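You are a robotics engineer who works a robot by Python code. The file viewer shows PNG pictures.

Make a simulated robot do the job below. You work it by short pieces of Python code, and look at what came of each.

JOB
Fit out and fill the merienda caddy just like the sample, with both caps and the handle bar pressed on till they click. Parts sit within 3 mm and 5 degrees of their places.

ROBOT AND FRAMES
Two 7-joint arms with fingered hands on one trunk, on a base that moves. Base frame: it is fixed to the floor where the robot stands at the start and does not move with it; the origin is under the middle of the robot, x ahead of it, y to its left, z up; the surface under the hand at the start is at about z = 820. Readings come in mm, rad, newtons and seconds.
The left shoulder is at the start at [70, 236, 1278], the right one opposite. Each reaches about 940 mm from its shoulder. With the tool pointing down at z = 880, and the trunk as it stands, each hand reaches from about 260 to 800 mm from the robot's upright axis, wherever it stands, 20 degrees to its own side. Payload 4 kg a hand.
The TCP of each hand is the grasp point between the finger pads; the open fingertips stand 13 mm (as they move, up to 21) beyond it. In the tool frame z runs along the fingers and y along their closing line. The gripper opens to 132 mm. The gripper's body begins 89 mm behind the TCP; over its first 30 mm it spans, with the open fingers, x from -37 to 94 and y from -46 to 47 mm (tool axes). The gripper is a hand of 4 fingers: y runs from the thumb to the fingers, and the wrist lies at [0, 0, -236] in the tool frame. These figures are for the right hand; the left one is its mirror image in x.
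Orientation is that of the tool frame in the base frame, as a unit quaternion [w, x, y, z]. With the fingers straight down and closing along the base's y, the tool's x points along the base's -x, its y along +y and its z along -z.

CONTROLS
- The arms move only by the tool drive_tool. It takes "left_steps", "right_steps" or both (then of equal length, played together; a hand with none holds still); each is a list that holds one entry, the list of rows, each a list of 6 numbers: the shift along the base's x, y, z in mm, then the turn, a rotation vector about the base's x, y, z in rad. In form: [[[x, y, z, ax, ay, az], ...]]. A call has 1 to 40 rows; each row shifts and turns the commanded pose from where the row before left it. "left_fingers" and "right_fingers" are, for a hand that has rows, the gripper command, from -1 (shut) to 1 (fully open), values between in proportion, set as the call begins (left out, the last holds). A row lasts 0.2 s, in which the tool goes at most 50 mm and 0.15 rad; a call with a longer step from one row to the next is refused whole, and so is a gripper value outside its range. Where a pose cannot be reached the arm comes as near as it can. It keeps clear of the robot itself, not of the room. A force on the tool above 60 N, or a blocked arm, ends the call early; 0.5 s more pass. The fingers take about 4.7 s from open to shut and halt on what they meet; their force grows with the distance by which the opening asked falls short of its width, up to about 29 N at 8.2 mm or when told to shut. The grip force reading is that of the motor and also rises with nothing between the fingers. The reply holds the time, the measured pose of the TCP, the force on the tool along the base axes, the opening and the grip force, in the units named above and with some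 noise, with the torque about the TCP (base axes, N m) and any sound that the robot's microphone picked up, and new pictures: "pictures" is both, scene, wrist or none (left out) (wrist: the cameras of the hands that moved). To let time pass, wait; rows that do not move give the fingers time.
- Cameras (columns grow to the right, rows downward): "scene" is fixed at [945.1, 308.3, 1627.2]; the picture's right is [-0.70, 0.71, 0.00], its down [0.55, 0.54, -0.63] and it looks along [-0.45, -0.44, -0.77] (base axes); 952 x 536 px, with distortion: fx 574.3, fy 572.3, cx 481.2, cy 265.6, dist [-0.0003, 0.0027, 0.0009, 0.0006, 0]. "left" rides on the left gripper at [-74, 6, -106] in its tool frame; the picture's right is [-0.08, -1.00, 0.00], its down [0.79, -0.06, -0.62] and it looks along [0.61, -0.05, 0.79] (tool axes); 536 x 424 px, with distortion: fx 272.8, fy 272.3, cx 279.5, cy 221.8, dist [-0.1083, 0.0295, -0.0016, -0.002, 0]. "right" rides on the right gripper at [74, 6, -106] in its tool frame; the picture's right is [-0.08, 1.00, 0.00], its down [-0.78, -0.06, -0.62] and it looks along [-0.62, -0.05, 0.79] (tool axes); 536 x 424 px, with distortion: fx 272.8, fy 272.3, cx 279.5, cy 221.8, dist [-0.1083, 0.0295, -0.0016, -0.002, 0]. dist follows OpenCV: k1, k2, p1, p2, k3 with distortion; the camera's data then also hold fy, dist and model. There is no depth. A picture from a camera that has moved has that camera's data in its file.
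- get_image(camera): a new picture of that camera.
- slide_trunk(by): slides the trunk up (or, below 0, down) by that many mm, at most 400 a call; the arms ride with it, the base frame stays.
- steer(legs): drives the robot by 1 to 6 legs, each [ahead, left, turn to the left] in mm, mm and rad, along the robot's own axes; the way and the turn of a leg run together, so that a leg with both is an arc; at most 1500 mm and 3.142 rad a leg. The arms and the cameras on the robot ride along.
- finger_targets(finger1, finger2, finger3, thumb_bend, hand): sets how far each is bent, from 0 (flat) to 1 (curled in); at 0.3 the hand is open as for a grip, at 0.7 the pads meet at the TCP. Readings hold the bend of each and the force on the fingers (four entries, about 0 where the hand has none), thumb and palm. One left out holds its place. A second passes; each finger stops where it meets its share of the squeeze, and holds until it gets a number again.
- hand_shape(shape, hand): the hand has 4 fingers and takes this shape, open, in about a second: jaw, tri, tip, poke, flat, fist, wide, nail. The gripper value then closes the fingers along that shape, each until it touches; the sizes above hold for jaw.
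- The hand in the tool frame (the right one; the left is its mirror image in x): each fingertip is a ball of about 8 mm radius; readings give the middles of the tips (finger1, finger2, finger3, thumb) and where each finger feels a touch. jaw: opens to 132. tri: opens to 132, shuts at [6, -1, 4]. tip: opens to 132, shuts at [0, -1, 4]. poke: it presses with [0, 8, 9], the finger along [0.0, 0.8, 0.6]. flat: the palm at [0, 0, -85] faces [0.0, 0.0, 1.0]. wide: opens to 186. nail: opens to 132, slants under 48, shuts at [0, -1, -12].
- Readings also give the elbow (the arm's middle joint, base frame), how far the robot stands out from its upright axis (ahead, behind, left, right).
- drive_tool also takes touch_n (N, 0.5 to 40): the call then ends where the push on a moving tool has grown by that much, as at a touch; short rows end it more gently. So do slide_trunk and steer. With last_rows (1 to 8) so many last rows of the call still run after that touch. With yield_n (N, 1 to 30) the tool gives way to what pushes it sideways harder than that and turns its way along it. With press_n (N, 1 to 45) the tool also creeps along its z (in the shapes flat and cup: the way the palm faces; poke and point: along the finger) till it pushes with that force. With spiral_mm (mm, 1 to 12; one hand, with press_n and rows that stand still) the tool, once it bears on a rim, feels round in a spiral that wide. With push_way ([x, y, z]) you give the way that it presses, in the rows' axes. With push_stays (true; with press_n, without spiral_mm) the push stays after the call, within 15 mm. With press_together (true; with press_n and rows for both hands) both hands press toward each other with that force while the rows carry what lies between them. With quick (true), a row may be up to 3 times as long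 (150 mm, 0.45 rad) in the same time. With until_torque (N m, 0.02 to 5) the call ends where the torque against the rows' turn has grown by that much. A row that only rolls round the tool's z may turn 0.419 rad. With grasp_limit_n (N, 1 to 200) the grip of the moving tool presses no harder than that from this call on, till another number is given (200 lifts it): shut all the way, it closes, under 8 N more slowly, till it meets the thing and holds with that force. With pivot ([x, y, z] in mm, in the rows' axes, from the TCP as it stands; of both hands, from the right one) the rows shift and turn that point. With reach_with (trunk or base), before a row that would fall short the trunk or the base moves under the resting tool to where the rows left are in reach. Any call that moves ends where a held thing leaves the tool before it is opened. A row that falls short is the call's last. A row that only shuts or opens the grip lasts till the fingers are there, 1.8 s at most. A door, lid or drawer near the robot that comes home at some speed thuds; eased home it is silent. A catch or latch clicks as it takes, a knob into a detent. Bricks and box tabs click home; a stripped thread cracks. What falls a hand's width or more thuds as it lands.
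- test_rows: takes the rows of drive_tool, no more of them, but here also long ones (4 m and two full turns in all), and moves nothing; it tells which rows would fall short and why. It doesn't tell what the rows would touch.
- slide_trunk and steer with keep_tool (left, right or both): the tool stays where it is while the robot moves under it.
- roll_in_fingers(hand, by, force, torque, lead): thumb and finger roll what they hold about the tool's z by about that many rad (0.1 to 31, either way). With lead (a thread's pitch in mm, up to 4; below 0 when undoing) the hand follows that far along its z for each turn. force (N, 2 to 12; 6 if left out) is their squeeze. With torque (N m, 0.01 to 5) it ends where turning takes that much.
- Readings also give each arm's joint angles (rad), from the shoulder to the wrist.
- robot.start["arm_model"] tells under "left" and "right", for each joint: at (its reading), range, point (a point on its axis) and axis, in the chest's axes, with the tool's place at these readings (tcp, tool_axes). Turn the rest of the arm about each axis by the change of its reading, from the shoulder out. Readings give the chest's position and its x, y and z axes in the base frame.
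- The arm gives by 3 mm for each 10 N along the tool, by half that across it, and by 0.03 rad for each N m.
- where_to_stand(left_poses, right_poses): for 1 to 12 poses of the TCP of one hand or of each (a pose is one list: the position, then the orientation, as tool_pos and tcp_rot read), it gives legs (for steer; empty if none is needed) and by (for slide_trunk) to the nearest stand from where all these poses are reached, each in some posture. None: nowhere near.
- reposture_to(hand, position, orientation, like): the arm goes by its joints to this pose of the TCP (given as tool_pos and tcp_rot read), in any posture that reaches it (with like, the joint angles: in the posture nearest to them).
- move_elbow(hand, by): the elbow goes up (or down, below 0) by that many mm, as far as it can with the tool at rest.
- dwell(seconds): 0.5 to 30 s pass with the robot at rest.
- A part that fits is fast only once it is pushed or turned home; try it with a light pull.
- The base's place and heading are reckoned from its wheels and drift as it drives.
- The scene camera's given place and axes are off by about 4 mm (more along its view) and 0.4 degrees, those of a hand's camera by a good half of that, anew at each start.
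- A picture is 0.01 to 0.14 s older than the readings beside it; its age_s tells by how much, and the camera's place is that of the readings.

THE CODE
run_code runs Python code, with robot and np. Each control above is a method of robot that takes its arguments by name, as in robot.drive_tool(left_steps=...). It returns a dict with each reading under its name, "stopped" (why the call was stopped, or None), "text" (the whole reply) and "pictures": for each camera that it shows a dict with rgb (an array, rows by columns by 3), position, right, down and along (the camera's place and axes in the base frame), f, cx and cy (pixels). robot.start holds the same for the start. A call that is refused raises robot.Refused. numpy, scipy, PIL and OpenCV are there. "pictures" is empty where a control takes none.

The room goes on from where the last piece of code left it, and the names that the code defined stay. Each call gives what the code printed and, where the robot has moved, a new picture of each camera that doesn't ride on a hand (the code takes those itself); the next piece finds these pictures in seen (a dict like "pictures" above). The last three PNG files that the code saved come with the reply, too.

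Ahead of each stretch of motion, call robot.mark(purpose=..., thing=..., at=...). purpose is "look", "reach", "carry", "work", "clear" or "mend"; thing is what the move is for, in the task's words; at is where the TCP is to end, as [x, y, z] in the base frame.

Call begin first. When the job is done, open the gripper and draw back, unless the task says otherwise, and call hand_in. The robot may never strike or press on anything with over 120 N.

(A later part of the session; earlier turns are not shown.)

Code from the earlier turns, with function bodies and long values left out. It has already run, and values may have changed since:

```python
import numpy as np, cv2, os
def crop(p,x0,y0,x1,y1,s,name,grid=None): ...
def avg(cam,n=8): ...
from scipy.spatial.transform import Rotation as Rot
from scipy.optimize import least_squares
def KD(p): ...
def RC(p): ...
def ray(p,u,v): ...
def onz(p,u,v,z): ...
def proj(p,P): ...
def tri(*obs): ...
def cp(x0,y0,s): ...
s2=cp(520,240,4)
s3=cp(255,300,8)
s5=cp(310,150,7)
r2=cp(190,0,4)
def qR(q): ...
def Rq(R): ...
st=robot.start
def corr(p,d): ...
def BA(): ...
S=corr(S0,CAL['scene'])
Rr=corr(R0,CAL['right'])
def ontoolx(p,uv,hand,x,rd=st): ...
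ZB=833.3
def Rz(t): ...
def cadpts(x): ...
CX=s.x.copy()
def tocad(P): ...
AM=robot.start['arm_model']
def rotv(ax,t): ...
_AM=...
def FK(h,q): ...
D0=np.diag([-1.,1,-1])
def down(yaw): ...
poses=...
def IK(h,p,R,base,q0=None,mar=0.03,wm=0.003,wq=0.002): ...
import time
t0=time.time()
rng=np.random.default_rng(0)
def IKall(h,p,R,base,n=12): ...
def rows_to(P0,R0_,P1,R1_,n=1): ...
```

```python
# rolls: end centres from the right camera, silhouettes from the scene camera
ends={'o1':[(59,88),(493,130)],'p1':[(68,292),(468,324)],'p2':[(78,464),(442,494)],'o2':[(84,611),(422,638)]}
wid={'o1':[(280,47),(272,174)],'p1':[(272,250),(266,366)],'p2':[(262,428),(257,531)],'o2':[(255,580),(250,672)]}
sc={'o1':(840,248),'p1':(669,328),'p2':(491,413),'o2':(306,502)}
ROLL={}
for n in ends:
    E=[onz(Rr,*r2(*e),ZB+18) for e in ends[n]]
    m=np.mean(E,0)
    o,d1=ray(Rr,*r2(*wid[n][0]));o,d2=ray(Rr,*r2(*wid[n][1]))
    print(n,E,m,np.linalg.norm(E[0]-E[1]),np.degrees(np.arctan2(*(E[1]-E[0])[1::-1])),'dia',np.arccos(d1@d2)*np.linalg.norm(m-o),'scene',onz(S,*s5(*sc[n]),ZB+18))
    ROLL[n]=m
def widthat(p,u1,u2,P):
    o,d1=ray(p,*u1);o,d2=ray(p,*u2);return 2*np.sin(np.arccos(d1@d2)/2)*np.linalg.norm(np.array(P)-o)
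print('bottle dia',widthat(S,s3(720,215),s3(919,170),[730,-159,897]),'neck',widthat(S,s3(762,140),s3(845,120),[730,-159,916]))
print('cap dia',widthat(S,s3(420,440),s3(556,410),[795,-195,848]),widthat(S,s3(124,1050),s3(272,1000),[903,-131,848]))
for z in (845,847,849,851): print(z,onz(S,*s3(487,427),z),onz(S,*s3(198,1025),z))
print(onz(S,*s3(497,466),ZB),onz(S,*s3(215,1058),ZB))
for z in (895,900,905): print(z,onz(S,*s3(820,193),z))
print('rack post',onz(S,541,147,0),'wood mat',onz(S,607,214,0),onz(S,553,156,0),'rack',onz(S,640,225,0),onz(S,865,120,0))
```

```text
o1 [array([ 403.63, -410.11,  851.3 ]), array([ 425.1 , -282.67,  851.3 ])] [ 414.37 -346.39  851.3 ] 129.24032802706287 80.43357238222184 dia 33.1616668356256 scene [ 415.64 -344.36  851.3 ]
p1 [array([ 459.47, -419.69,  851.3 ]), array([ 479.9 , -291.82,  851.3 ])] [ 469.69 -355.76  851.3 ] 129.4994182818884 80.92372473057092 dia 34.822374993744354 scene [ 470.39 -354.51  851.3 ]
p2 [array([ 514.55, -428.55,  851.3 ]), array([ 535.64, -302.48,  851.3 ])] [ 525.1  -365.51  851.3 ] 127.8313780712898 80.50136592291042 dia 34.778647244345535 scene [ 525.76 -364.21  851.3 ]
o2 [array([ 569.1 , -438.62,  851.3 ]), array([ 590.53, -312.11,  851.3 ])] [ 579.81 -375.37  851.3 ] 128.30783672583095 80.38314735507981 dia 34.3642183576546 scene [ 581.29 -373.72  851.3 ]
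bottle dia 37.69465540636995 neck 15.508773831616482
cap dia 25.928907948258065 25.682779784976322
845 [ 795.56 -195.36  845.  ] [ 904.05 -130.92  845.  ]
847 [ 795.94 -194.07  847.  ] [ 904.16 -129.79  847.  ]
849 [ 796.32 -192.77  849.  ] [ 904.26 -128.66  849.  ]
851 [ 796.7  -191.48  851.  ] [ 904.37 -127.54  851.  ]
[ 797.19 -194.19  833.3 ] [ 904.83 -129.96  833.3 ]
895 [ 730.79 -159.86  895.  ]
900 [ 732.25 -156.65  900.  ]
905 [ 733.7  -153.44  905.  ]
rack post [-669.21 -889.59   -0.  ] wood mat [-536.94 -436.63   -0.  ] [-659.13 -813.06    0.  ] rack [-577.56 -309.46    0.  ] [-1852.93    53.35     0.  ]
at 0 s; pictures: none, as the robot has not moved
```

```python
def fingerchain(sign,tipy,tipz=5):
    M=np.array([29.,-92]);T=np.array([abs(tipy),tipz]);Dp=T+[0,-24]
    d=np.linalg.norm(Dp-M);d=min(d,83.9);a_=(d*d+2500-34**2)/(2*d);hh=np.sqrt(max(2500-a_*a_,0));e=(Dp-M)/np.linalg.norm(Dp-M)
    Pp=M+a_*e+hh*np.array([e[1],-e[0]])
    return [np.array([sign*p[0],p[1]]) for p in (M,Pp,Dp,T)]
def handspheres(shape,w,hand='left'):
    out=[]
    def chain(x,ch):
        for (p,q),r_ in zip(zip(ch[:-1],ch[1:]),(11,10,8.5)):
            for t in np.linspace(0,1,6): out.append([x,*(p+(q-p)*t),r_])
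    spl=[np.array([29.,-92])+np.array([74,79.])*t for t in (0,.46,.78,1)]
    chain(0,fingerchain(-1,w/2+10,4));chain(0,fingerchain(1,w/2+8))
    chain(23,fingerchain(1,w/2+8) if shape in('jaw','tri') else spl)
    chain(-23,fingerchain(1,w/2+8) if shape=='jaw' else spl)
    for x in (-25,0,25):
        for y in (-31,-10,10,31):
            for z in (-104,-123,-145): out.append([x,y,z,16])
    for z in (-170,-200,-236): out.append([0,0,z,45])
    out.append([76,6,-108,22]);out.append([52,6,-115,14])
    out=np.array(out)
    if hand=='left': out[:,0]*=-1
    return out
def sd_box(P,c,h):
    q=np.abs(P-c)-h;return np.linalg.norm(np.maximum(q,0),axis=1)+np.minimum(q.max(1),0)
def sd_cyl(P,c,r_,z0,z1):
    q=np.stack([np.linalg.norm(P[:,:2]-c,axis=1)-r_,np.abs(P[:,2]-(z0+z1)/2)-(z1-z0)/2],1);return np.linalg.norm(np.maximum(q,0),axis=1)+np.minimum(q.max(1),0)
def cadclear(H,p,R,rolls=(),bottles=(),box=True,detail=False):
    P=H[:,:3]@R.T+p;d={}
    if box:d['box']=sd_box(P,[0,0,34.5],[77,53.5,34.5])
    for s_ in(-1,1):
        d['post%d'%s_]=np.minimum(sd_box(P,[84.2*s_,0,86.5],[7,8.4,86.5]),sd_cyl(P,[84.5*s_,0],4.5,170,184))
    for c_ in rolls:d['roll%s'%(c_,)]=sd_cyl(P,c_,17.5,9,137)
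    for c_ in bottles:d['bot%s'%(c_,)]=np.minimum.reduce([sd_cyl(P,c_,19,9,75),sd_cyl(P,c_,13,9,99),sd_cyl(P,c_,4,9,109)])
    d={k:(v-H[:,3]).min() for k,v in d.items()}
    return d if detail else min(d.values())
def Ry(t): return Rot.from_rotvec([0,t,0]).as_matrix()
def Rx(t): return Rot.from_rotvec([t,0,0]).as_matrix()
cells=[(46,23),(46,-23),(-46,23),(-46,-23)]
H=handspheres('tip',44)
# yaw in caddy frame; tilt about tool y: + tilts tool z toward tool +x
for i,cel in enumerate(cells):
    print('cell',cel,' yaw',list(range(0,360,15)))
    for al in (-60,-45,-30,30,45,60):
        print(al,' '.join('%3d'%cadclear(H,np.array([*cel,137-20]),down(y)@Ry(np.radians(al)),cells[:i],[(0,23),(0,-23)]) for y in range(0,360,15)))
```

```text
cell (46, 23)  yaw [0, 15, 30, 45, 60, 75, 90, 105, 120, 135, 150, 165, 180, 195, 210, 225, 240, 255, 270, 285, 300, 315, 330, 345]
-60 -15 -21 -11  -2  -6  -7 -14  -9   1  13  13   9  -1 -11 -14  -6  -4  -4   1   6   8  11  17   0
-45   3   3   4  -1  -6  -9 -15  -6   2   8  10   5  -1  -9 -16  -7  -4  -3   2   6  11  16  19   6
-30  20  12   4  -1  -5 -13 -11  -6  -2   7   8   6  -3 -10 -13 -12  -4  -3   2   6  11  16  18  24
30  -2  -9 -12 -12  -6  -4   4   7  11  17  20  18 -12 -11   5   0  -4 -13 -13  -7  -2   7   8   6
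45  -1  -8 -16  -8  -5  -4   3   8  12  16  19   6 -13 -13   4  -1  -4  -9 -16  -7   2   7  10   5
60   0  -9 -15  -7  -5  -5   2   7   9  11  12   0 -15 -21 -11  -1  -3  -6 -15 -10   1  13  13  11
cell (46, -23)  yaw [0, 15, 30, 45, 60, 75, 90, 105, 120, 135, 150, 165, 180, 195, 210, 225, 240, 255, 270, 285, 300, 315, 330, 345]
-60 -15  -9  -4   2   9   7   2  -5  -5  -7 -15 -10 -11 -14 -17 -16  -6 -10 -15  -6  -7 -16 -17 -21
-45  -9  -9  -4   3  10   8   3  -4  -5  -8 -16 -10 -11 -14 -15 -11  -2  -7 -16  -9  -4 -12 -13 -12
-30  -9  -8  -3   4  11   7   4  -4  -6 -12 -12 -10 -11 -12 -12  -6  -2  -7 -13 -13  -4  -6 -10 -12
30  -9 -12 -10  -6  -2  -6 -11 -13  -5  -6 -12 -16 -11 -10  -3   4  11   6   2  -3  -4 -12 -13 -10
45  -9 -12 -13 -12  -3  -6 -15  -9  -6 -11 -15 -25 -11 -10  -4   3  11   6   2  -3  -4  -7 -16  -9
60  -9 -13 -17 -16  -7  -9 -14  -7  -6 -16 -17 -25 -15 -10  -4   3   8   6   1  -4  -4  -6 -14 -11
cell (-46, 23)  yaw [0, 15, 30, 45, 60, 75, 90, 105, 120, 135, 150, 165, 180, 195, 210, 225, 240, 255, 270, 285, 300, 315, 330, 345]
-60   0  11  13  13   1 -10 -15  -6  -3  -5 -11 -21 -15 -12 -15 -22 -25 -16  -2  -5  -5  -7 -15  -9
-45  -1   5  10   7   2  -7 -16  -9  -4  -1   4   3   3  -5 -12 -23 -21 -15  -3  -4  -5  -8 -16  -8
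-30  -2   6   8   7  -2  -7 -13 -13  -4   0   5  12  20   8  -8 -22 -14 -17  -5  -5  -6 -12 -12  -9
30  -1  21  18  16  11   6   2  -3  -4 -12 -13 -10  -3   6   8  -4  -5 -19 -15 -17 -14  -1   4 -16
45  -1   6  16  10   7   6   2  -3  -4  -7 -16  -9  -1   5  10   1  -3 -20 -17 -15 -21 -10 -11 -25
60 -15  -5  -1   0   0   6   1  -4  -4  -6 -14 -11  -1   9  13   8  -2 -22 -17 -16 -25 -22 -15 -25
cell (-46, -23)  yaw [0, 15, 30, 45, 60, 75, 90, 105, 120, 135, 150, 165, 180, 195, 210, 225, 240, 255, 270, 285, 300, 315, 330, 345]
-60  -9 -11 -14  -6  -4  -4   1   6   0   0  -4 -10 -15 -21 -17 -22 -25 -16 -17 -22  -7 -16 -17 -13
-45  -9  -9 -16  -7  -4  -3   2   6   7   3  -4 -10 -11 -14 -15 -11 -21 -15 -17 -20  -3 -12 -13 -12
-30  -9 -10 -13 -12  -4  -3   2   6  11   4  -3 -10 -11 -12 -12  -6 -14 -17 -15 -19  -5  -6 -10 -12
30 -12 -12 -10  -6  -4 -13 -13  -7  -2  -6 -12 -12 -11 -10 -12 -12  -6  -5  -5 -17 -14 -22  -8  -8
45 -13 -13 -13 -12  -4  -9 -16  -7  -2 -11 -15 -14 -11 -10 -16  -8  -5  -4  -3 -15 -21 -23 -12  -9
60 -15 -21 -17 -16  -7  -6 -15 -10  -6 -16 -17 -14 -11 -10 -15  -7  -5  -5  -2 -16 -25 -22 -15 -12
at 0 s; pictures: none, as the robot has not moved
```

```python
Ht=handspheres('tip',14)
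for al in (-5,-10,-13,-16,-20): print('long',al,{k:round(v) for k,v in cadclear(Ht,np.array([0,0,75]),down(180)@Ry(np.radians(al)),box=False,detail=True).items()})
for w in (5,14,20): print('short',w,cadclear(handspheres('jaw',w),np.array([23,0,60]),down(90),box=False,detail=True),cadclear(handspheres('jaw',w),np.array([-23,0,60]),down(90),box=False,detail=True))
Hb=handspheres('tip',36)
print(list(range(0,360,15)))
print(' '.join('%3d'%cadclear(Hb,np.array([0,23,94]),down(y)) for y in range(0,360,15)))
print(' '.join('%3d'%cadclear(Hb,np.array([0,-23,94]),down(y),bottles=[(0,23)]) for y in range(0,360,15)))
def cw(s_,t_,z): return Rz(CX[2])@np.array([s_,t_,z])+[CX[0],CX[1],ZB]
cy=np.degrees(CX[2])
def ori(y,al=0): return down(y)@Ry(np.radians(al))
PO=[('d1',[472,74,885],ori(81)),('d1u',[472,74,1060],ori(81)),('s1u',cw(23,0,230),ori(cy+90)),('s1',cw(23,0,60),ori(cy+90)),
('dl',[570,57,900],ori(81,-13)),('lu',cw(0,0,240),ori(cy+180,-13)),('l',cw(0,0,75),ori(cy+180,-13)),
('yc',[904,-130,848],ori(170)),('yb',[619,-248,920],ori(170)),('ybp',cw(0,23,94),ori(cy+135)),('rc',[796,-194,848],ori(110)),('rb',[731,-159,920],ori(110)),
('o1',[422,-302,853],ori(80.5,45)),('o1p',cw(46,23,117),ori(cy-30,-45)),('o1pu',cw(46,23,240),ori(cy-30,-45)),
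('p1p',cw(46,-23,117),ori(cy+62,-45)),('p1pu',cw(46,-23,220),ori(cy+62,-45)),('p2p',cw(-46,23,117),ori(cy+30,-45)),('p2pu',cw(-46,23,230),ori(cy+30,-45)),
('o2',[588,-331,853],ori(80.5,45)),('o2p',cw(-46,-23,117),ori(cy+115,-45)),('o2pu',cw(-46,-23,220),ori(cy+115,-45)),
('bar',[691,111,848],ori(170.5)),('barp',cw(0,0,220),ori(cy+180)),('press',cw(80,0,200),ori(cy+180))]
def evalbase(base,h='left',verbose=False,q=None):
    rg=_AM[h]['rg'];worst=9;bad=[]
    for n,p,R in PO:
        q1,e,P=IK(h,p,R,base,q if q is not None else [1.8,0.4,-2,1.5,-1.1,0.3,0],wq=0.0005)
        mg=np.minimum(q1-rg[:,0],rg[:,1]-q1)
        if e>1.5: bad.append((n,round(e)))
        elif mg.min()<0.1: bad.append((n,'j%d'%(mg.argmin()+1)))
        if verbose: print(n,q1,round(e,1),P[3])
    return bad
U=np.array([.987,-.162]);V=np.array([.162,.987])
for hd in (-30,-45,-60):
  for v in (-260,-160,-60):
    for cz in (1180,1278):
        xy=U*80+V*v
        print(hd,v,cz,evalbase((xy[0],xy[1],np.radians(hd),cz)))
```

```text
long -5 {'post-1': -6, 'post1': 27}
long -10 {'post-1': 5, 'post1': 19}
long -13 {'post-1': 12, 'post1': 13}
long -16 {'post-1': 18, 'post1': 7}
long -20 {'post-1': 27, 'post1': -1}
short 5 {'post-1': np.float64(53.2), 'post1': np.float64(5.451830954971072)} {'post-1': np.float64(7.200000000000003), 'post1': np.float64(51.45183095497107)}
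short 14 {'post-1': np.float64(50.13937347003451), 'post1': np.float64(1.7102997468852834)} {'post-1': np.float64(4.1393734700345135), 'post1': np.float64(47.71029974688528)}
short 20 {'post-1': np.float64(47.71349624952933), 'post1': np.float64(-0.6311632968286176)} {'post-1': np.float64(1.713496249529328), 'post1': np.float64(45.36883670317138)}
[0, 15, 30, 45, 60, 75, 90, 105, 120, 135, 150, 165, 180, 195, 210, 225, 240, 255, 270, 285, 300, 315, 330, 345]
  9  11  11  11  11   1 -14   2 -15   0  11  11   1  -2   8   0 -15   2 -14   1  11  11   0  -2
 -1  -2   5   0 -15   2 -14   1  11  11   0  -2  -3  -1   4  11  11   1 -14   2 -15   0   5   0
-30 -260 1180 [('d1u', 266), ('s1u', 77), ('s1', 'j5'), ('dl', 116), ('lu', 160), ('l', 14), ('yc', 34), ('ybp', 'j5'), ('o1', 'j4'), ('p1p', 4), ('p1pu', 56), ('o2p', 172), ('o2pu', 259), ('bar', 13), ('barp', 86), ('press', 25)]
-30 -260 1278 [('d1u', 251), ('s1u', 'j5'), ('lu', 76), ('yc', 39), ('o1p', 131), ('p1p', 'j5'), ('p1pu', 7), ('o2p', 85), ('o2pu', 177), ('barp', 7), ('press', 'j5')]
-30 -160 1180 [('d1', 110), ('d1u', 158), ('s1u', 16), ('dl', 55), ('lu', 98), ('l', 'j3'), ('yc', 29), ('ybp', 'j5'), ('o1', 'j4'), ('o1p', 115), ('o1pu', 89), ('p1p', 'j3'), ('p1pu', 15), ('p2p', 'j3'), ('p2pu', 55), ('o2p', 124), ('o2pu', 178), ('bar', 'j5'), ('barp', 18), ('press', 'j3')]
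-30 -160 1278 [('d1', 'j4'), ('d1u', 144), ('s1u', 'j5'), ('dl', 'j5'), ('lu', 23), ('yc', 35), ('o1p', 129), ('o1pu', 110), ('p1p', 'j3'), ('p1pu', 'j3'), ('p2pu', 10), ('o2p', 63), ('o2pu', 127), ('barp', 'j5')]
-30 -60 1180 [('d1', 55), ('d1u', 60), ('s1u', 'j3'), ('dl', 'j5'), ('lu', 43), ('l', 'j3'), ('yc', 37), ('o1p', 37), ('o1pu', 6), ('p1p', 'j3'), ('p1pu', 'j3'), ('p2p', 'j5'), ('p2pu', 'j5'), ('o2p', 81), ('o2pu', 123), ('bar', 'j5'), ('barp', 'j3'), ('press', 'j3')]
-30 -60 1278 [('d1', 9), ('d1u', 64), ('lu', 'j3'), ('yc', 46), ('o1p', 57), ('o1pu', 31), ('p1p', 'j3'), ('p1pu', 'j3'), ('p2pu', 'j5'), ('o2p', 48), ('o2pu', 83)]
-45 -260 1180 [('d1', 8), ('d1u', 402), ('s1u', 206), ('lu', 275), ('l', 103), ('yc', 'j3'), ('yb', 9), ('rc', 'j5'), ('rb', 40), ('o1', 32), ('p1p', 112), ('p1pu', 181), ('o2p', 234), ('o2pu', 315), ('barp', 212), ('press', 139)]
-45 -260 1278 [('d1u', 34), ('s1u', 117), ('lu', 173), ('l', 11), ('yc', 'j3'), ('yb', 'j5'), ('rb', 'j5'), ('p1p', 27), ('p1pu', 116), ('o2p', 132), ('o2pu', 239), ('barp', 128), ('press', 52)]
-45 -160 1180 [('d1', 39), ('d1u', 293), ('s1u', 165), ('s1', 32), ('dl', 175), ('lu', 230), ('l', 72), ('ybp', 79), ('rb', 'j5'), ('o1', 31), ('o1pu', 'j7'), ('p1p', 109), ('p1pu', 178), ('p2p', 5), ('p2pu', 8), ('o2p', 232), ('o2pu', 257), ('barp', 172), ('press', 101)]
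-45 -160 1278 [('d1', 'j4'), ('d1u', 285), ('s1u', 84), ('lu', 137), ('l', 'j5'), ('o1p', 'j7'), ('p1p', 34), ('p1pu', 113), ('p2pu', 8), ('o2p', 129), ('o2pu', 237), ('barp', 93), ('press', 18)]
-45 -60 1180 [('d1', 147), ('d1u', 187), ('s1u', 90), ('s1', 'j5'), ('dl', 95), ('lu', 150), ('l', 12), ('ybp', 23), ('o1', 'j4'), ('o1p', 'j7'), ('o1pu', 'j7'), ('p1p', 75), ('p1pu', 132), ('p2p', 26), ('p2pu', 153), ('o2p', 161), ('o2pu', 201), ('barp', 95), ('press', 36)]
-45 -60 1278 [('d1', 43), ('d1u', 183), ('s1u', 20), ('dl', 25), ('lu', 71), ('ybp', 'j5'), ('o1p', 'j7'), ('o1pu', 'j7'), ('p1p', 17), ('p1pu', 78), ('p2p', 7), ('p2pu', 30), ('o2p', 91), ('o2pu', 164), ('barp', 29), ('press', 'j5')]
-60 -260 1180 [('d1u', 204), ('s1u', 256), ('dl', 22), ('lu', 'j2'), ('yc', 'j5'), ('o1', 43), ('p2p', 84), ('p2pu', 536), ('o2p', 230), ('o2pu', 394), ('barp', 'j2')]
-60 -260 1278 [('d1u', 160), ('p2pu', 80), ('o2p', 134), ('o2pu', 235)]
-60 -160 1180 [('d1', 88), ('d1u', 422), ('s1u', 265), ('dl', 'j2'), ('lu', 320), ('yc', 'j5'), ('yb', 61), ('rc', 5), ('rb', 112), ('o1', 66), ('o1pu', 41), ('p1pu', 305), ('p2p', 20), ('p2pu', 422), ('o2p', 259), ('o2pu', 315), ('barp', 271), ('press', 202)]
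-60 -160 1278 [('d1', 'j4'), ('d1u', 120), ('lu', 214), ('yb', 'j5'), ('o1', 'j4'), ('p2pu', 19), ('o2p', 153), ('o2pu', 265)]
-60 -60 1180 [('d1', 96), ('d1u', 312), ('s1u', 233), ('dl', 211), ('lu', 282), ('l', 121), ('yb', 'j5'), ('rc', 'j5'), ('rb', 39), ('o1', 43), ('o1pu', 'j2'), ('p1p', 181), ('p1pu', 236), ('p2p', 57), ('p2pu', 309), ('o2p', 240), ('o2pu', 262), ('barp', 237), ('press', 172)]
-60 -60 1278 [('d1', 46), ('d1u', 309), ('s1u', 154), ('dl', 'j4'), ('lu', 183), ('l', 42), ('rb', 'j5'), ('o1pu', 'j2'), ('p1p', 94), ('p1pu', 185), ('p2p', 5), ('p2pu', 61), ('o2p', 148), ('o2pu', 242), ('barp', 166), ('press', 89)]
at 0 s; pictures: none, as the robot has not moved
```

```python
import multiprocessing as mp
print(mp.cpu_count())
def IKm(h,p,R,base,mar=0.08):
    best=None
    yaw=np.arctan2(R[1,1],R[0,1])-np.pi/2-base[2]
    j7=((-2.1+yaw) if h=='left' else (1.0-yaw)); j7=(j7+np.pi)%(2*np.pi)-np.pi
    for s_ in ([1.7,0.4,-2,1.4,-1.1,0.3,j7],[0.9,0.5,-1.0,1.4,-0.8,-1.0,j7],[1.2,1.0,-1.6,2.0,-0.8,0,j7]):
        q,e,P=IK(h,p,R,base,s_,mar=mar,wq=0.0005)
        if best is None or e<best[1]: best=(q,e,P)
        if e<1.5: break
    return best
def evalbase(base,h,PO):
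    bad=[]
    for n,p,R in PO:
        q,e,P=IKm(h,p,R,base)
        if e>1.5: bad.append('%s:%d'%(n,e))
    return ' '.join(bad)
t0=time.time()
print('LEFT')
for hd in (-10,-25,-40):
  for v in (-160,-60,40):
    for cz in (1300,1420):
        xy=U*80+V*v
        print(hd,v,cz,evalbase((xy[0],xy[1],np.radians(hd),cz),'left',PO))
print(time.time()-t0)
```

```text
2
LEFT
-10 -160 1300 lu:19 yc:93 rc:39 o1p:57 o1pu:37 o2p:52 o2pu:81
-10 -160 1420 l:22 yc:141 rc:54 o1p:50 o1pu:57 o2pu:47
-10 -60 1300 lu:16 l:5 yc:108 rc:31 o1p:5 o2p:44 o2pu:88 press:7
-10 -60 1420 lu:3 l:30 yc:156 rc:82 rb:8 o1p:19 o1pu:4 o2pu:34 press:9
-10 40 1300 lu:30 l:26 yc:136 yb:49 rc:112 rb:32 p1pu:22 o2p:80 o2pu:126 press:27
-10 40 1420 lu:22 l:51 yc:183 yb:63 rc:128 rb:27 o2:12 o2p:23 o2pu:68 press:32
-25 -160 1300 d1u:36 lu:17 yc:60 o1p:122 o1pu:105 o2p:79 o2pu:133
-25 -160 1420 d1u:6 yc:98 rc:15 o1p:85 o1pu:122 o2p:31 o2pu:71
-25 -60 1300 d1u:59 yc:72 rc:2 o1p:57 o1pu:31 o2p:72 o2pu:99
-25 -60 1420 d1u:27 yc:91 rc:17 o1p:62 o1pu:57 o2p:30 o2pu:68
-25 40 1300 d1u:38 yc:67 rc:41 o2p:75 o2pu:100
-25 40 1420 d1u:7 yc:116 rc:57 o1p:12 o2pu:65
-40 -160 1300 d1u:61 yc:8 p1p:21 p1pu:91 p2pu:10 o2p:133 o2pu:58
-40 -160 1420 d1u:29 yc:42 o1p:20 p1pu:11 o2p:24 o2pu:116
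-40 -60 1300 d1:35 d1u:108 yc:15 p1p:16 p1pu:68 p2pu:23 o2p:103 o2pu:171
-40 -60 1420 d1u:71 yc:51 o1p:107 p1pu:4 o2p:33 o2pu:92
-40 40 1300 d1:31 d1u:104 yc:37 o1p:49 o1pu:17 p1p:6 p1pu:31 p2p:12 p2pu:32 o2p:83 o2pu:123
-40 40 1420 d1u:68 yc:74 rc:17 o1p:56 o1pu:48 p1pu:2 p2pu:10 o2p:49 o2pu:77
16.392633199691772
at 0 s; pictures: none, as the robot has not moved
```

```python
POR=[('d1',[472,74,885],ori(81)),('d1u',[520,50,1000],ori(81)),('s1u',cw(23,0,130),ori(cy+90)),('s1',cw(23,0,60),ori(cy+90)),
('dl',[570,57,900],ori(81,13)),('lu',cw(0,0,160),ori(cy,13)),('l',cw(0,0,75),ori(cy,13)),
('yc',[904,-130,848],ori(0)),('yb',[619,-248,920],ori(0)),('ybp',cw(0,23,94),ori(cy+30)),('rc',[796,-194,848],ori(-30)),('rb',[731,-159,920],ori(0)),
('o1',[422,-302,853],ori(80.5,45)),('o1p',cw(46,23,117),ori(cy-30,-45)),('o1pu',cw(46,23,200),ori(cy-30,-45)),('o1q',cw(46,23,117),ori(cy+10,-38)),('o1qu',cw(46,23,200),ori(cy+10,-38)),
('p1p',cw(46,-23,117),ori(cy+62,-45)),('p1pu',cw(46,-23,200),ori(cy+62,-45)),('p2p',cw(-46,23,117),ori(cy+30,-45)),('p2pu',cw(-46,23,200),ori(cy+30,-45)),
('o2',[588,-331,853],ori(80.5,45)),('o2p',cw(-46,-23,117),ori(cy+115,-45)),('o2pu',cw(-46,-23,200),ori(cy+115,-45)),
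('bar',[691,111,848],ori(-9.5)),('barp',cw(0,0,210),ori(cy)),('press',cw(80,0,200),ori(cy))]
t0=time.time()
for hd in (-10,10,25,40):
  for v in (-60,40,140):
    for cz in (1200,1320):
        xy=U*80+V*v
        print(hd,v,cz,evalbase((xy[0],xy[1],np.radians(hd),cz),'right',POR))
print(time.time()-t0)
H=handspheres('tip',44,'right')
for i,cel in enumerate(cells):
    print('cell',cel,' yaw',list(range(0,360,15)))
    for al in (-55,-45,-35,35,45,55):
        print('%3d'%al,' '.join('%3d'%cadclear(H,np.array([*cel,137-20]),down(y)@Ry(np.radians(al)),cells[:i],[(0,23),(0,-23)]) for y in range(0,360,15)))
```

```text
-10 -60 1200 d1:28 d1u:11 s1u:84 s1:84 dl:107 lu:90 l:93 yc:173 ybp:94 rc:53 o1p:100 o1pu:106 o1q:4 o1qu:26 o2:39 bar:145 barp:80 press:112
-10 -60 1320 d1:31 d1u:15 s1u:87 s1:96 dl:112 lu:96 l:108 yc:173 ybp:101 rc:43 rb:8 o1:6 o1p:106 o1pu:100 o2:35 bar:157 barp:74 press:109
-10 40 1200 s1u:16 s1:15 dl:19 lu:41 l:36 yc:139 ybp:23 rc:28 o1p:1 o1pu:15 o2:32 bar:60 barp:12 press:62
-10 40 1320 s1u:19 s1:29 dl:26 lu:37 l:47 yc:135 ybp:31 rc:15 o1:20 o1p:13 o1pu:3 o2:21 bar:74 barp:4 press:51
-10 140 1200 lu:21 l:11 yc:118 rc:16 o1:64 o1p:3 o1pu:21 o2:35 press:37
-10 140 1320 lu:10 l:18 yc:113 rc:2 o1:41 bar:2 press:21
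10 -60 1200 lu:9 yc:87 o1pu:20 o2:59 bar:14 press:29
10 -60 1320 l:5 yc:79 o2:25 bar:34 press:12
10 40 1200 yc:56 o1:44 o1p:10 o1pu:18 o2:100
10 40 1320 yc:45 o1:47 o1p:2 o1pu:8 o2:22
10 140 1200 yc:39 o1:10 o2:115
10 140 1320 yc:55 o1:71 o2:10
25 -60 1200 yc:29 o1:2 o1p:43 o1pu:59 o2:128
25 -60 1320 yc:45 o1p:21 o1pu:37 o2:29
25 40 1200 yc:3 o1:39 o1p:34 o1pu:55
25 40 1320 yc:17 o1:58 o1p:6 o1pu:25 o2:33
25 140 1200 d1:42 d1u:18 o1:30 o1p:59 o1pu:95 p2p:9 p2pu:23 press:5
25 140 1320 d1u:7 yc:3 o1:56 o1p:8 o1pu:43 o2:18
40 -60 1200 o1:51 o1p:86 o1pu:127 press:1
40 -60 1320 o1:4 o1p:31 o1pu:68 o2:35
40 40 1200 d1:29 d1u:16 o1:62 o1p:124 o1pu:179 o1q:12 p2p:22 p2pu:33
40 40 1320 d1u:5 o1:32 o1p:43 o1pu:98 p2pu:6 o2:30
40 140 1200 d1:106 d1u:79 o1:39 o1p:100 o1pu:152 p2p:65 p2pu:80
40 140 1320 d1:28 d1u:66 o1:2 o1p:60 p2pu:47
24.57079267501831
cell (46, 23)  yaw [0, 15, 30, 45, 60, 75, 90, 105, 120, 135, 150, 165, 180, 195, 210, 225, 240, 255, 270, 285, 300, 315, 330, 345]
-55 -12 -25  -7  -2  -6  -8 -15  -9   2  10  10   9   0 -11 -14  -6  -4  -4   2   6  10  12  18  -1
-45  -1 -25   4  -1  -6  -9 -15  -6   2   8  10   5  -1  -9 -16  -7  -4  -3   2   6  11  16  19   6
-35  -1 -20   4  -1  -6 -12 -13  -5   0   5   6   5  -3  -9 -15 -10  -4  -3   2   7  11  16  19  23
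 35  -2  -8 -14 -11  -6  -4   3   7  11  17  20  22  19  12   5   0  -4 -11 -13  -6  -1   5   6   5
 45  -1  -8 -16  -8  -5  -4   3   8  12  16  19   6   3   3   4  -1  -4  -9 -16  -7   2   7  10   5
 55   0  -9 -14  -7  -5  -5   2   7  10  13  15  -1 -12 -18  -7  -1  -4  -7 -16  -9   1  10  10  10
cell (46, -23)  yaw [0, 15, 30, 45, 60, 75, 90, 105, 120, 135, 150, 165, 180, 195, 210, 225, 240, 255, 270, 285, 300, 315, 330, 345]
-55 -13  -9  -4   2  10   7   2  -5  -5  -7 -14 -10 -11 -15 -17 -15  -5  -9 -16  -7  -6 -14 -15 -18
-45 -13  -9  -4   3  10   8   3  -4  -5  -8 -16 -10 -11 -14 -15 -11  -2  -7 -16  -9  -4 -12 -13 -13
-35 -13  -8  -3   3  11   7   3  -4  -6 -11 -14 -10 -11 -13 -13  -8  -1  -6 -13 -11  -4  -8 -11 -13
 35  -9 -13 -11  -8   0  -5 -13 -12  -6  -8 -13 -13 -11 -10  -3   4  11   7   2  -3  -4 -10 -15  -9
 45  -9 -12 -13 -12  -3  -6 -15  -9  -6 -11 -15 -14 -11 -10  -4   3  11   6   2  -3  -4  -7 -16  -9
 55  -9 -14 -15 -14  -6  -9 -15  -8  -6 -15 -17 -18 -12 -10  -4   3  10   6   2  -4  -4  -6 -14 -11
cell (-46, 23)  yaw [0, 15, 30, 45, 60, 75, 90, 105, 120, 135, 150, 165, 180, 195, 210, 225, 240, 255, 270, 285, 300, 315, 330, 345]
-55   0  10  10  10   1  -9 -16  -7  -4  -1  -7 -18 -13 -11 -14 -22 -25 -16  -2  -5  -5  -7 -14  -9
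-45  -1   5  10   7   2  -7 -16  -9  -4  -1  -9 -13 -13  -5 -12 -23 -21 -15  -3  -4  -5  -8 -16  -8
-35  -2   5   6   5  -1  -6 -13 -11  -4   0   3 -13 -13   4 -10 -23 -15 -16  -4  -4  -6 -11 -14  -8
 35  20  23  19  16  11   7   2  -3  -4 -10 -15  -9  -3   5   6  -2  -4 -19 -16 -16 -15  -4   4  12
 45   3   6  16  10   7   6   2  -3  -4  -7 -16  -9  -1   5  10   1  -3 -20 -17 -15 -21 -10  -1   3
 55 -12  -1   4   2   2   6   2  -4  -4  -6 -14 -11   0   9  10   5  -2 -22 -17 -16 -25 -17 -10 -18
cell (-46, -23)  yaw [0, 15, 30, 45, 60, 75, 90, 105, 120, 135, 150, 165, 180, 195, 210, 225, 240, 255, 270, 285, 300, 315, 330, 345]
-55  -9 -11 -14  -6  -4  -4   2   6   2   2  -4 -10 -12 -25 -17 -17 -25 -16 -17 -22  -6 -14 -15 -14
-45  -9  -9 -16  -7  -4  -3   2   6   7   3  -4 -10 -11 -25 -15 -11 -21 -15 -17 -20  -3 -12 -13 -12
-35  -9  -9 -15 -10  -4  -3   2   7  11   4  -3 -10 -11 -20 -13  -8 -15 -16 -16 -19  -4  -8 -11 -13
 35  -9 -13 -11  -8  -4 -11 -13  -6  -1  -8 -13 -13 -11 -10 -14 -11  -6  -4  -4 -16 -15 -23 -10  -8
 45  -9 -12 -13 -12  -4  -9 -16  -7  -2 -11 -15 -14 -11 -10 -16  -8  -5  -4  -3 -15 -21 -23 -12  -9
 55 -12 -18 -15 -14  -6  -7 -16  -9  -5 -15 -17 -15 -11 -10 -14  -7  -5  -5  -2 -16 -25 -22 -14 -11
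at 0 s; pictures: none, as the robot has not moved
```

```python
RC_={'o1':[415,-345.4],'p1':[470,-355],'p2':[525.4,-364.8],'o2':[580.6,-374.5]}
Vr=np.array([np.cos(np.radians(80.5)),np.sin(np.radians(80.5))])
def IKr(h,p,R,base,mar=0.08,n=8):
    best=IKm(h,p,R,base,mar)
    lo=np.array([0.3,-0.3,-2.4,0.8,-1.3,-1.8,-2.5]);hi=np.array([2.5,1.5,0.5,2.4,1.0,1.8,2.5])
    for i in range(n):
        if best[1]<1.5:break
        r_=IK(h,p,R,base,rng.uniform(lo,hi),mar=mar,wq=0.0005)
        if r_[1]<best[1] and r_[0][2]<0.8 and r_[0][1]<1.6:best=r_
    return best
t0=time.time()
for hd,v in [(20,40),(20,120),(25,40),(25,100),(30,0)]:
    xy=U*90+V*v
    for cz in (1280,1440):
      base=(xy[0],xy[1],np.radians(hd),cz)
      for tl in (35,45):
        for n in ('o1','o2'):
            p=np.r_[np.array(RC_[n])+44*Vr,853]
            q,e,P=IKr('right',p,ori(80.5,tl),base)
            print(hd,v,cz,tl,n,round(e),q,P[3].round())
print(time.time()-t0)
```

```text
20 40 1280 35 o1 54 [ 1.63  0.86 -2.49  2.3  -1.39 -0.28  0.4 ] [ 555. -325. 1270.]
20 40 1280 35 o2 21 [ 1.76  0.93 -2.49  1.85 -1.39 -0.18 -0.14] [ 544. -346. 1300.]
20 40 1280 45 o1 87 [ 1.58  0.64 -2.49  2.22 -1.39 -0.11  0.54] [ 581. -253. 1260.]
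20 40 1280 45 o2 70 [ 1.66  0.81 -2.49  1.73 -1.39 -0.16 -0.11] [ 563. -309. 1279.]
20 40 1440 35 o1 0 [ 1.16  0.76 -2.35  1.88 -1.28 -0.51  0.26] [ 541. -300. 1314.]
20 40 1440 35 o2 0 [ 1.2   0.81 -2.18  1.42 -1.27 -0.35 -0.27] [ 543. -311. 1332.]
20 40 1440 45 o1 0 [ 1.17  0.52 -2.49  1.75 -1.33 -0.31  0.4 ] [ 556. -223. 1299.]
20 40 1440 45 o2 0 [ 1.21  0.59 -2.35  1.28 -1.33 -0.22 -0.16] [ 560. -243. 1315.]
20 120 1280 35 o1 21 [-1.07  2.21  0.01  2.4  -1.11 -0.45  0.17] [ 535. -288. 1353.]
20 120 1280 35 o2 29 [ 1.77  1.17 -2.49  1.83 -1.39 -0.34 -0.36] [ 506. -335. 1287.]
20 120 1280 45 o1 44 [-0.92  0.63  0.23  2.38  0.   -1.93 -2.42] [ 137. -360. 1089.]
20 120 1280 45 o2 67 [ 1.65  1.03 -2.49  1.72 -1.39 -0.32 -0.28] [ 539. -296. 1271.]
20 120 1440 35 o1 0 [ 0.95  1.07 -2.11  1.87 -1.28 -0.71 -0.03] [ 491. -319. 1318.]
20 120 1440 35 o2 0 [ 1.06  1.02 -1.98  1.43 -1.23 -0.49 -0.49] [ 514. -299. 1330.]
20 120 1440 45 o1 0 [ 1.09  0.78 -2.41  1.77 -1.33 -0.51  0.24] [ 542. -232. 1300.]
20 120 1440 45 o2 0 [ 1.13  0.82 -2.21  1.3  -1.31 -0.4  -0.32] [ 546. -238. 1315.]
25 40 1280 35 o1 49 [-1.07  2.45  0.02  2.43 -0.92 -0.25  0.35] [ 579. -254. 1382.]
25 40 1280 35 o2 37 [ 1.75  1.08 -2.49  1.88 -1.39 -0.24 -0.16] [ 549. -352. 1289.]
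25 40 1280 45 o1 90 [-1.07  2.49  0.08  2.43 -1.03 -0.14  0.41] [ 581. -240. 1386.]
25 40 1280 45 o2 78 [ 1.63  0.94 -2.49  1.76 -1.39 -0.21 -0.11] [ 573. -309. 1270.]
25 40 1440 35 o1 0 [ 1.08  0.88 -2.29  1.91 -1.28 -0.56  0.26] [ 549. -301. 1310.]
25 40 1440 35 o2 0 [ 1.15  0.94 -2.12  1.48 -1.26 -0.39 -0.27] [ 552. -313. 1333.]
25 40 1440 45 o1 0 [ 1.14  0.61 -2.47  1.79 -1.3  -0.35  0.43] [ 571. -217. 1296.]
25 40 1440 45 o2 0 [ 1.19  0.72 -2.32  1.34 -1.32 -0.26 -0.13] [ 574. -245. 1318.]
25 100 1280 35 o1 11 [-0.9   0.34  0.41  2.43 -0.   -1.93 -2.64] [ 111. -315. 1056.]
25 100 1280 35 o2 35 [-0.43  0.47  0.44  2.04  0.   -1.93 -2.86] [ 248. -296.  993.]
25 100 1280 45 o1 44 [-1.    0.57  0.27  2.41  0.   -1.93 -2.37] [ 147. -371. 1098.]
25 100 1280 45 o2 55 [-0.49  0.63  0.29  2.    0.   -1.93 -2.67] [ 265. -335. 1023.]
25 100 1440 35 o1 0 [ 0.88  1.11 -2.07  1.9  -1.27 -0.71  0.03] [ 512. -316. 1316.]
25 100 1440 35 o2 0 [ 1.01  1.1  -1.95  1.48 -1.23 -0.49 -0.43] [ 530. -304. 1334.]
25 100 1440 45 o1 0 [ 1.05  0.82 -2.39  1.8  -1.32 -0.51  0.3 ] [ 559. -228. 1297.]
25 100 1440 45 o2 0 [ 1.11  0.89 -2.2   1.36 -1.31 -0.39 -0.25] [ 562. -242. 1317.]
30 0 1280 35 o1 49 [ 1.57  0.93 -2.49  2.36 -1.39 -0.29  0.58] [ 595. -302. 1256.]
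30 0 1280 35 o2 43 [ 1.74  1.1  -2.49  1.9  -1.39 -0.22 -0.07] [ 570. -357. 1285.]
30 0 1280 45 o1 67 [ 1.53  0.7  -2.49  2.28 -1.39 -0.1   0.71] [ 612. -225. 1244.]
30 0 1280 45 o2 82 [ 1.62  0.96 -2.49  1.78 -1.39 -0.16 -0.02] [ 592. -311. 1267.]
30 0 1440 35 o1 0 [ 1.08  0.85 -2.3   1.92 -1.27 -0.51  0.37] [ 571. -290. 1307.]
30 0 1440 35 o2 0 [ 1.15  0.95 -2.14  1.52 -1.26 -0.35 -0.17] [ 572. -318. 1335.]
30 0 1440 45 o1 0 [ 1.13  0.6  -2.46  1.8  -1.29 -0.29  0.51] [ 583. -210. 1294.]
30 0 1440 45 o2 0 [ 1.19  0.73 -2.33  1.38 -1.32 -0.21 -0.05] [ 588. -247. 1319.]
3.1507983207702637
at 0 s; pictures: none, as the robot has not moved
```

```python
for hd,v in [(27,80),(30,60),(30,90)]:
  xy=U*80+V*v
  for cz in (1220,1278,1440):
    print(hd,v,xy,cz,evalbase((xy[0],xy[1],np.radians(hd),cz),'right',POR))
xy=U*80+V*70;hd=np.radians(29)
for z in (980,1020,1060):
    pr=Rz(-hd)@(np.array([472,74,z])-[xy[0],xy[1],0])
    q,e,P=IKm('right',pr,ori(81-29),(0,0,0,1278));print(pr,q,e)
q0=np.array(st['right_joint angles'])
pr=Rz(-hd)@(np.array([500,60,1010])-[xy[0],xy[1],0]);q1,e,P=IKm('right',pr,ori(81-29),(0,0,0,1278));print(pr,q1,e)
for t in np.linspace(0,1,9):
    p,R,P,A=FK('right',q0+(q1-q0)*t);print(p+[0,0,1278],R[:,2],P[3]+[0,0,1278])
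# table leg
for q in [(670,690),(340,1184),(385,930),(275,1150),(310,1090)]:
    print(q,[(round(onz(S,*s2(*q),z)[:2]@U),round(onz(S,*s2(*q),z)[:2]@V)) for z in (150,200,250,300,400,750)])
```

```text
27 80 [91.92 66.  ] 1220 o1:35 o1p:44 o1pu:75
27 80 [91.92 66.  ] 1278 o1:67 o1p:24 o1pu:53 o2:76
27 80 [91.92 66.  ] 1440 yc:43
30 60 [88.68 46.26] 1220 o1:41 o1p:56 o1pu:90
30 60 [88.68 46.26] 1278 o1:69 o1p:32 o1pu:66 o2:34
30 60 [88.68 46.26] 1440 yc:36
30 90 [93.54 75.87] 1220 d1:19 d1u:10 o1:34 o1p:65 o1pu:105 p2pu:19
30 90 [93.54 75.87] 1278 d1u:7 o1:55 o1p:38 o1pu:77 p2pu:8 o2:23
30 90 [93.54 75.87] 1440 yc:31 o1pu:1
[ 342.51 -169.42  980.  ] [ 1.83  0.73 -1.81  2.43 -1.39  0.09  0.78] 10.182760230747313
[ 342.51 -169.42 1020.  ] [ 1.95  0.74 -1.79  2.43 -1.39  0.24  0.78] 16.70503048586592
[ 342.51 -169.42 1060.  ] [ 2.08  0.74 -1.77  2.43 -1.39  0.38  0.78] 17.074442712646604
[ 360.21 -195.24 1010.  ] [ 1.96  0.83 -1.84  2.43 -1.39  0.19  0.68] 1.8394514297548894
[ 475.24 -325.42 1137.72] [ 0. -0. -1.] [ 216.53 -462.62 1495.6 ]
[ 438.32 -412.24 1139.97] [ 0.07  0.04 -1.  ] [ 136.68 -513.75 1475.68]
[ 401.37 -439.29 1107.36] [ 0.11  0.16 -0.98] [  82.15 -552.19 1422.3 ]
[ 384.16 -409.35 1062.49] [ 0.12  0.3  -0.95] [  65.95 -575.5  1353.23]
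[ 382.81 -340.17 1029.26] [ 0.08  0.43 -0.9 ] [  90.11 -582.54 1290.5 ]
[ 381.32 -259.   1015.34] [ 0.01  0.48 -0.88] [ 145.14 -573.58 1253.92]
[ 370.41 -194.72 1011.95] [-0.07  0.43 -0.9 ] [ 213.13 -550.19 1255.49]
[ 357.09 -169.81 1008.78] [-0.08  0.26 -0.96] [ 273.17 -514.83 1296.56]
[ 356.82 -194.4  1009.89] [-0. -0. -1.] [ 307.01 -470.44 1368.35]
(670, 690) [(23, 249), (52, 256), (81, 263), (110, 270), (168, 285), (372, 335)]
(340, 1184) [(428, 343), (443, 347), (459, 351), (474, 355), (505, 363), (612, 390)]
(385, 930) [(298, 250), (318, 257), (337, 264), (357, 272), (397, 286), (535, 335)]
(275, 1150) [(446, 306), (461, 311), (476, 316), (490, 321), (520, 332), (623, 368)]
(310, 1090) [(405, 293), (421, 299), (437, 304), (453, 310), (486, 321), (598, 361)]
at 0 s; pictures: none, as the robot has not moved
```

```python
xy=U*76+V*70;hd=np.radians(27)
print(evalbase((xy[0],xy[1],hd,1278),'right',POR),'|',evalbase((xy[0],xy[1],hd,1440),'right',POR))
tgt=np.array([505,45,1005.])
pr=Rz(-hd)@(tgt-[xy[0],xy[1],0]);q1,e,P=IKm('right',pr,ori(81-27),(0,0,0,1278));print(pr,q1,e)
robot.mark(purpose='reach',thing='first short divider',at=[472,74,885])
rd=robot.reposture_to(hand='right',position=[float(x) for x in pr],orientation=Rq(ori(81-27)),like=[float(x) for x in q1])
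print(rd['text'])
```

```text
yc:1 o1:70 o1p:22 o1pu:50 o2:76 | yc:48
[ 367.67 -200.56 1005.  ] [ 2.18  0.77 -2.14  2.42 -1.18  0.19  0.62] 0.01278349181220418
clock: 7.0
left_tool_pos: [393.5, 117.1, 1114.9]
left_tcp_rot: [-0.001, 0.0, 1.0, 0.001]
left_wrist_force: [0.9, -0.3, 0.1]
left_torque: [0.0, 0.0, 0.02]
left_gripper_width: 131.6
left_grasp_force: 0.1
left_shape: jaw
left_bend: [0.3, 0.3, 0.3, 0.3]
left_finger forces: [0.0, 0.0, 0.0, 0.0, 0.0, 0.0]
left_fingertips: [[-22.6, 73.6, 4.2], [0.1, 74.2, 5.5], [22.8, 74.0, 5.1], [-0.6, -76.4, 4.4]]
left_joint angles: [2.145, 0.583, -1.689, 2.232, -1.431, 0.497, -1.485]
left_elbow: [329.5, 401.4, 1441.7]
right_tool_pos: [366.0, -200.0, 1005.4]
right_tcp_rot: [0.002, -0.454, 0.891, 0.0]
right_wrist_force: [-0.5, -0.9, 0.1]
right_torque: [-0.01, 0.05, 0.03]
right_gripper_width: 132.0
right_grasp_force: 0.0
right_shape: jaw
right_bend: [0.3, 0.3, 0.3, 0.3]
right_finger forces: [0.0, 0.0, 0.0, 0.0, 0.0, 0.0]
right_fingertips: [[23.0, 74.1, 5.3], [0.6, 74.3, 4.8], [-23.2, 74.0, 4.5], [-0.3, -74.6, 4.7]]
right_joint angles: [2.178, 0.78, -2.122, 2.435, -1.187, 0.194, 0.634]
right_elbow: [298.2, -460.3, 1415.3]
trunk travel left (down, up): [-757.0, 183.0]
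robot x, y, heading: [0.2, -0.1, 0.002]
stands out: [494.0, 288.0, 468.0, 540.0]
chest position: [4.3, -0.3, 1278.0]
chest axes: [[1.0, 0.0, -0.003], [0.0, 1.0, 0.0003], [0.003, -0.0003, 1.0]]
at 7 s; pictures: scene
```

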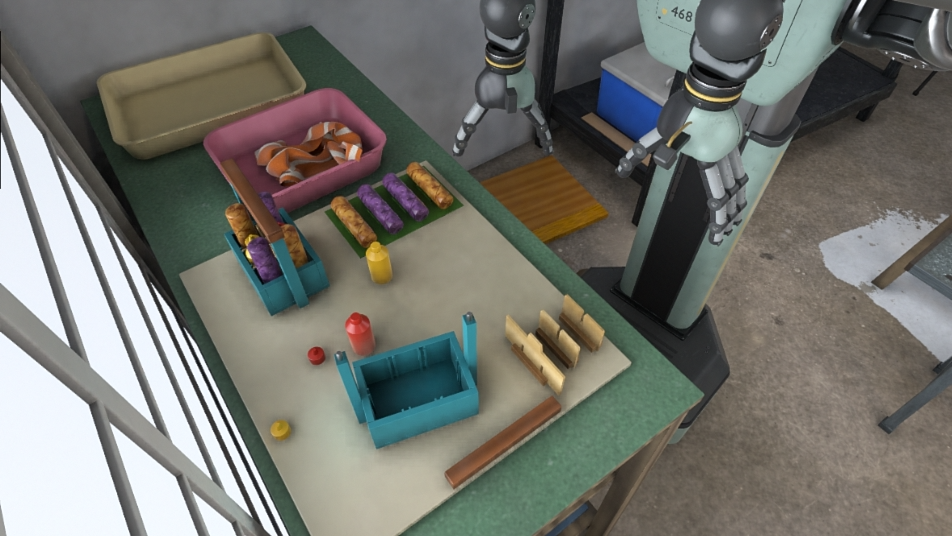

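```python
R1=avg('right');R1['cam']='right';R1['ep']=0;R1['rd']=rd
S1=avg('scene');S1['cam']='scene';S1['rd']=rd
th=hd-0.002
Vm=np.array([[np.sin(th),-(1-np.cos(th))],[1-np.cos(th),np.sin(th)]])/th
al=np.linalg.solve(Vm,xy);print(al)
rd=robot.steer(legs=[[float(al[0]),float(al[1]),float(th)]])
print(rd['text'])
R2=avg('right');R2['cam']='right';R2['ep']=1;R2['rd']=rd
S2=avg('scene');S2['cam']='scene';S2['rd']=rd
crop(R1,0,0,536,424,2,'a.png',50);crop(R2,0,0,536,424,2,'b.png',50)
```

```text
[98.08 35.47]
clock: 9.2
left_tool_pos: [383.0, 340.2, 1116.3]
left_tcp_rot: [-0.003, -0.234, 0.972, 0.0]
left_wrist_force: [0.1, -0.1, 0.2]
left_torque: [0.0, -0.01, 0.0]
left_gripper_width: 131.6
left_grasp_force: 0.1
left_shape: jaw
left_bend: [0.3, 0.3, 0.3, 0.3]
left_finger forces: [0.0, 0.1, 0.0, 0.1, 0.0, 0.0]
left_fingertips: [[-22.6, 73.6, 4.2], [0.1, 74.2, 5.5], [22.8, 74.0, 5.1], [-0.6, -76.4, 4.4]]
left_joint angles: [2.143, 0.583, -1.689, 2.231, -1.431, 0.497, -1.487]
left_elbow: [197.2, 561.3, 1442.6]
right_tool_pos: [504.6, 44.1, 1004.7]
right_tcp_rot: [0.0, -0.65, 0.76, -0.001]
right_wrist_force: [0.0, 1.0, 0.3]
right_torque: [-0.03, -0.04, -0.01]
right_gripper_width: 132.0
right_grasp_force: 0.1
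right_shape: jaw
right_bend: [0.3, 0.3, 0.3, 0.3]
right_finger forces: [0.1, 0.0, 0.0, 0.0, 0.0, 0.0]
right_fingertips: [[23.0, 74.1, 5.3], [0.6, 74.3, 4.8], [-23.2, 74.0, 4.5], [-0.3, -74.6, 4.7]]
right_joint angles: [2.176, 0.778, -2.122, 2.433, -1.187, 0.194, 0.632]
right_elbow: [560.6, -219.0, 1417.5]
trunk travel left (down, up): [-757.0, 183.0]
robot x, y, heading: [83.7, 54.1, 0.475]
stands out: [495.0, 288.0, 468.0, 540.0]
chest position: [88.8, 58.6, 1278.8]
chest axes: [[0.8908, 0.4545, -0.0037], [-0.4545, 0.8908, 0.0], [0.0033, 0.0017, 1.0]]
at 9 s; pictures: scene, a.png, b.png
```

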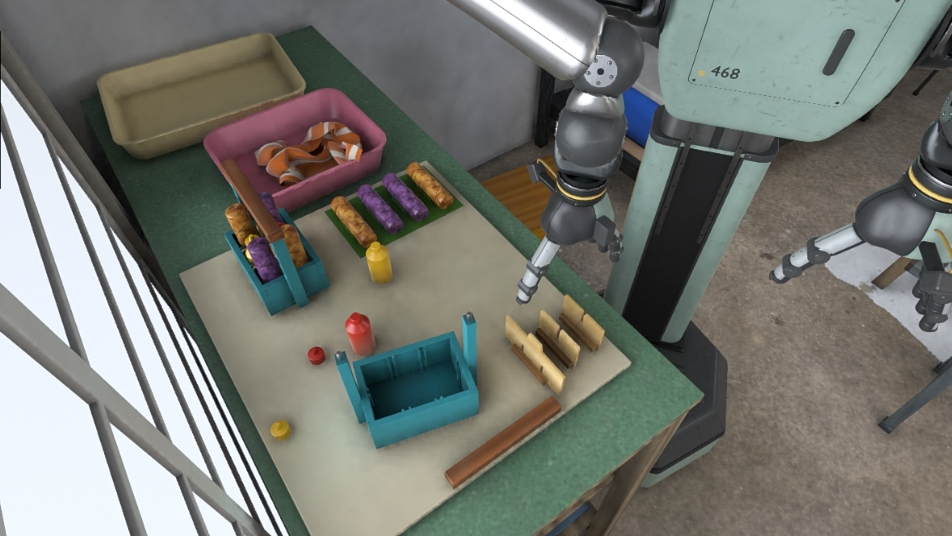

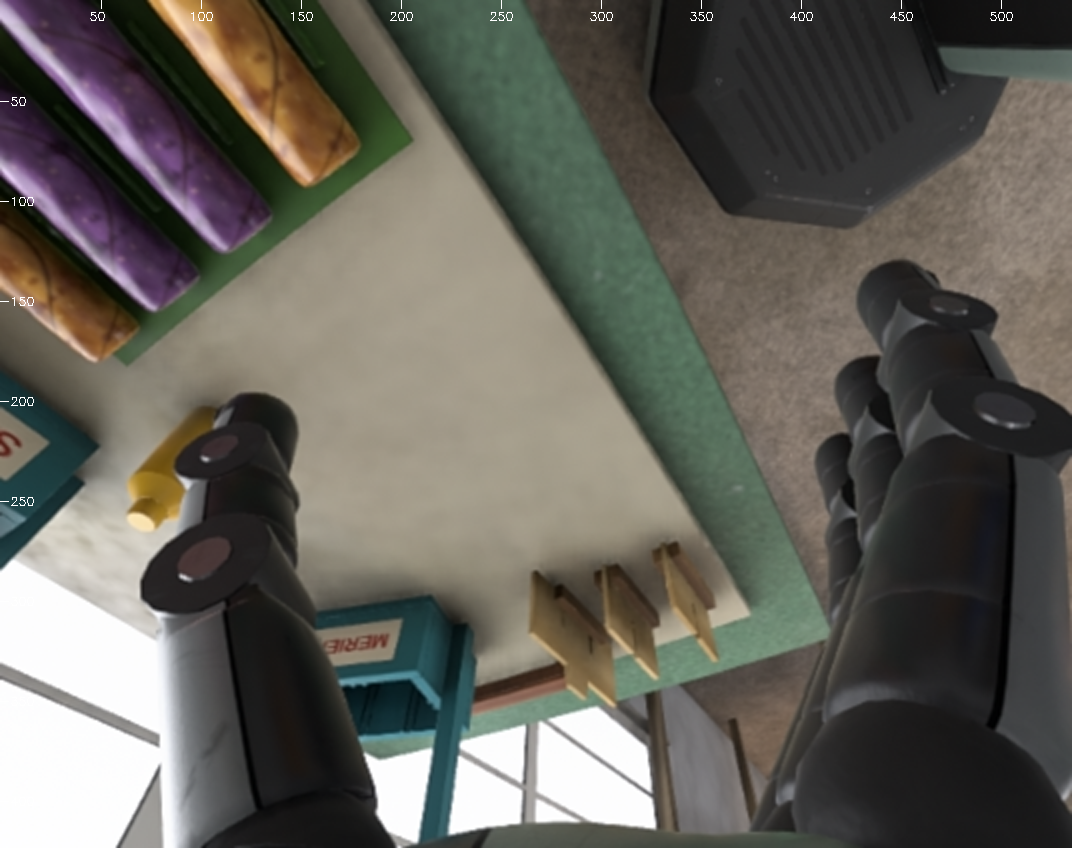

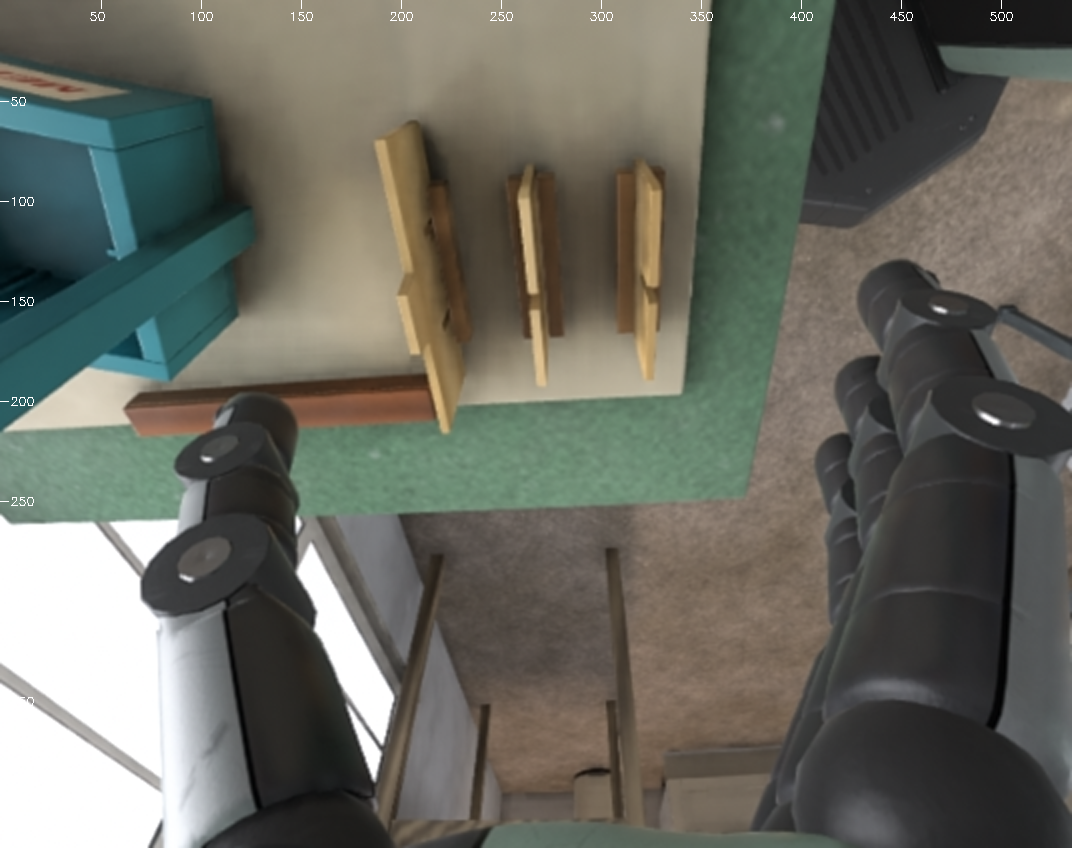

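```python
crop(R2,175,50,395,260,5,'a.png',20);crop(R2,0,20,180,230,5,'b.png',20);crop(R1,190,230,430,380,5,'c.png',20)
print({k:v for k,v in R2.items() if k not in('rgb','rd')})
for i in range(3):
    p=robot.get_image(camera='right')['pictures']['right'];print(p['position'],p['along']*100)
```

```text
{'position': array([ 487. ,  -26.9, 1111.2]), 'right': array([-0.97,  0.23,  0.  ]), 'down': array([0.18, 0.76, 0.62]), 'along': array([ 0.14,  0.6 , -0.79]), 'f': 272.8, 'cx': 279.5, 'cy': 221.8, 'fy': 272.3, 'dist': array([-0.11,  0.03, -0.  , -0.  ,  0.  ]), 'model': 'radial', 'age_s': 0.023, 'cam': 'right', 'ep': 1}
[ 487.   -26.9 1111.2] [ 14.25  60.11 -78.64]
[ 487.   -26.9 1111.2] [ 14.25  60.11 -78.64]
[ 487.   -26.9 1111.2] [ 14.25  60.11 -78.64]
at 9 s; pictures: a.png, b.png, c.png
```

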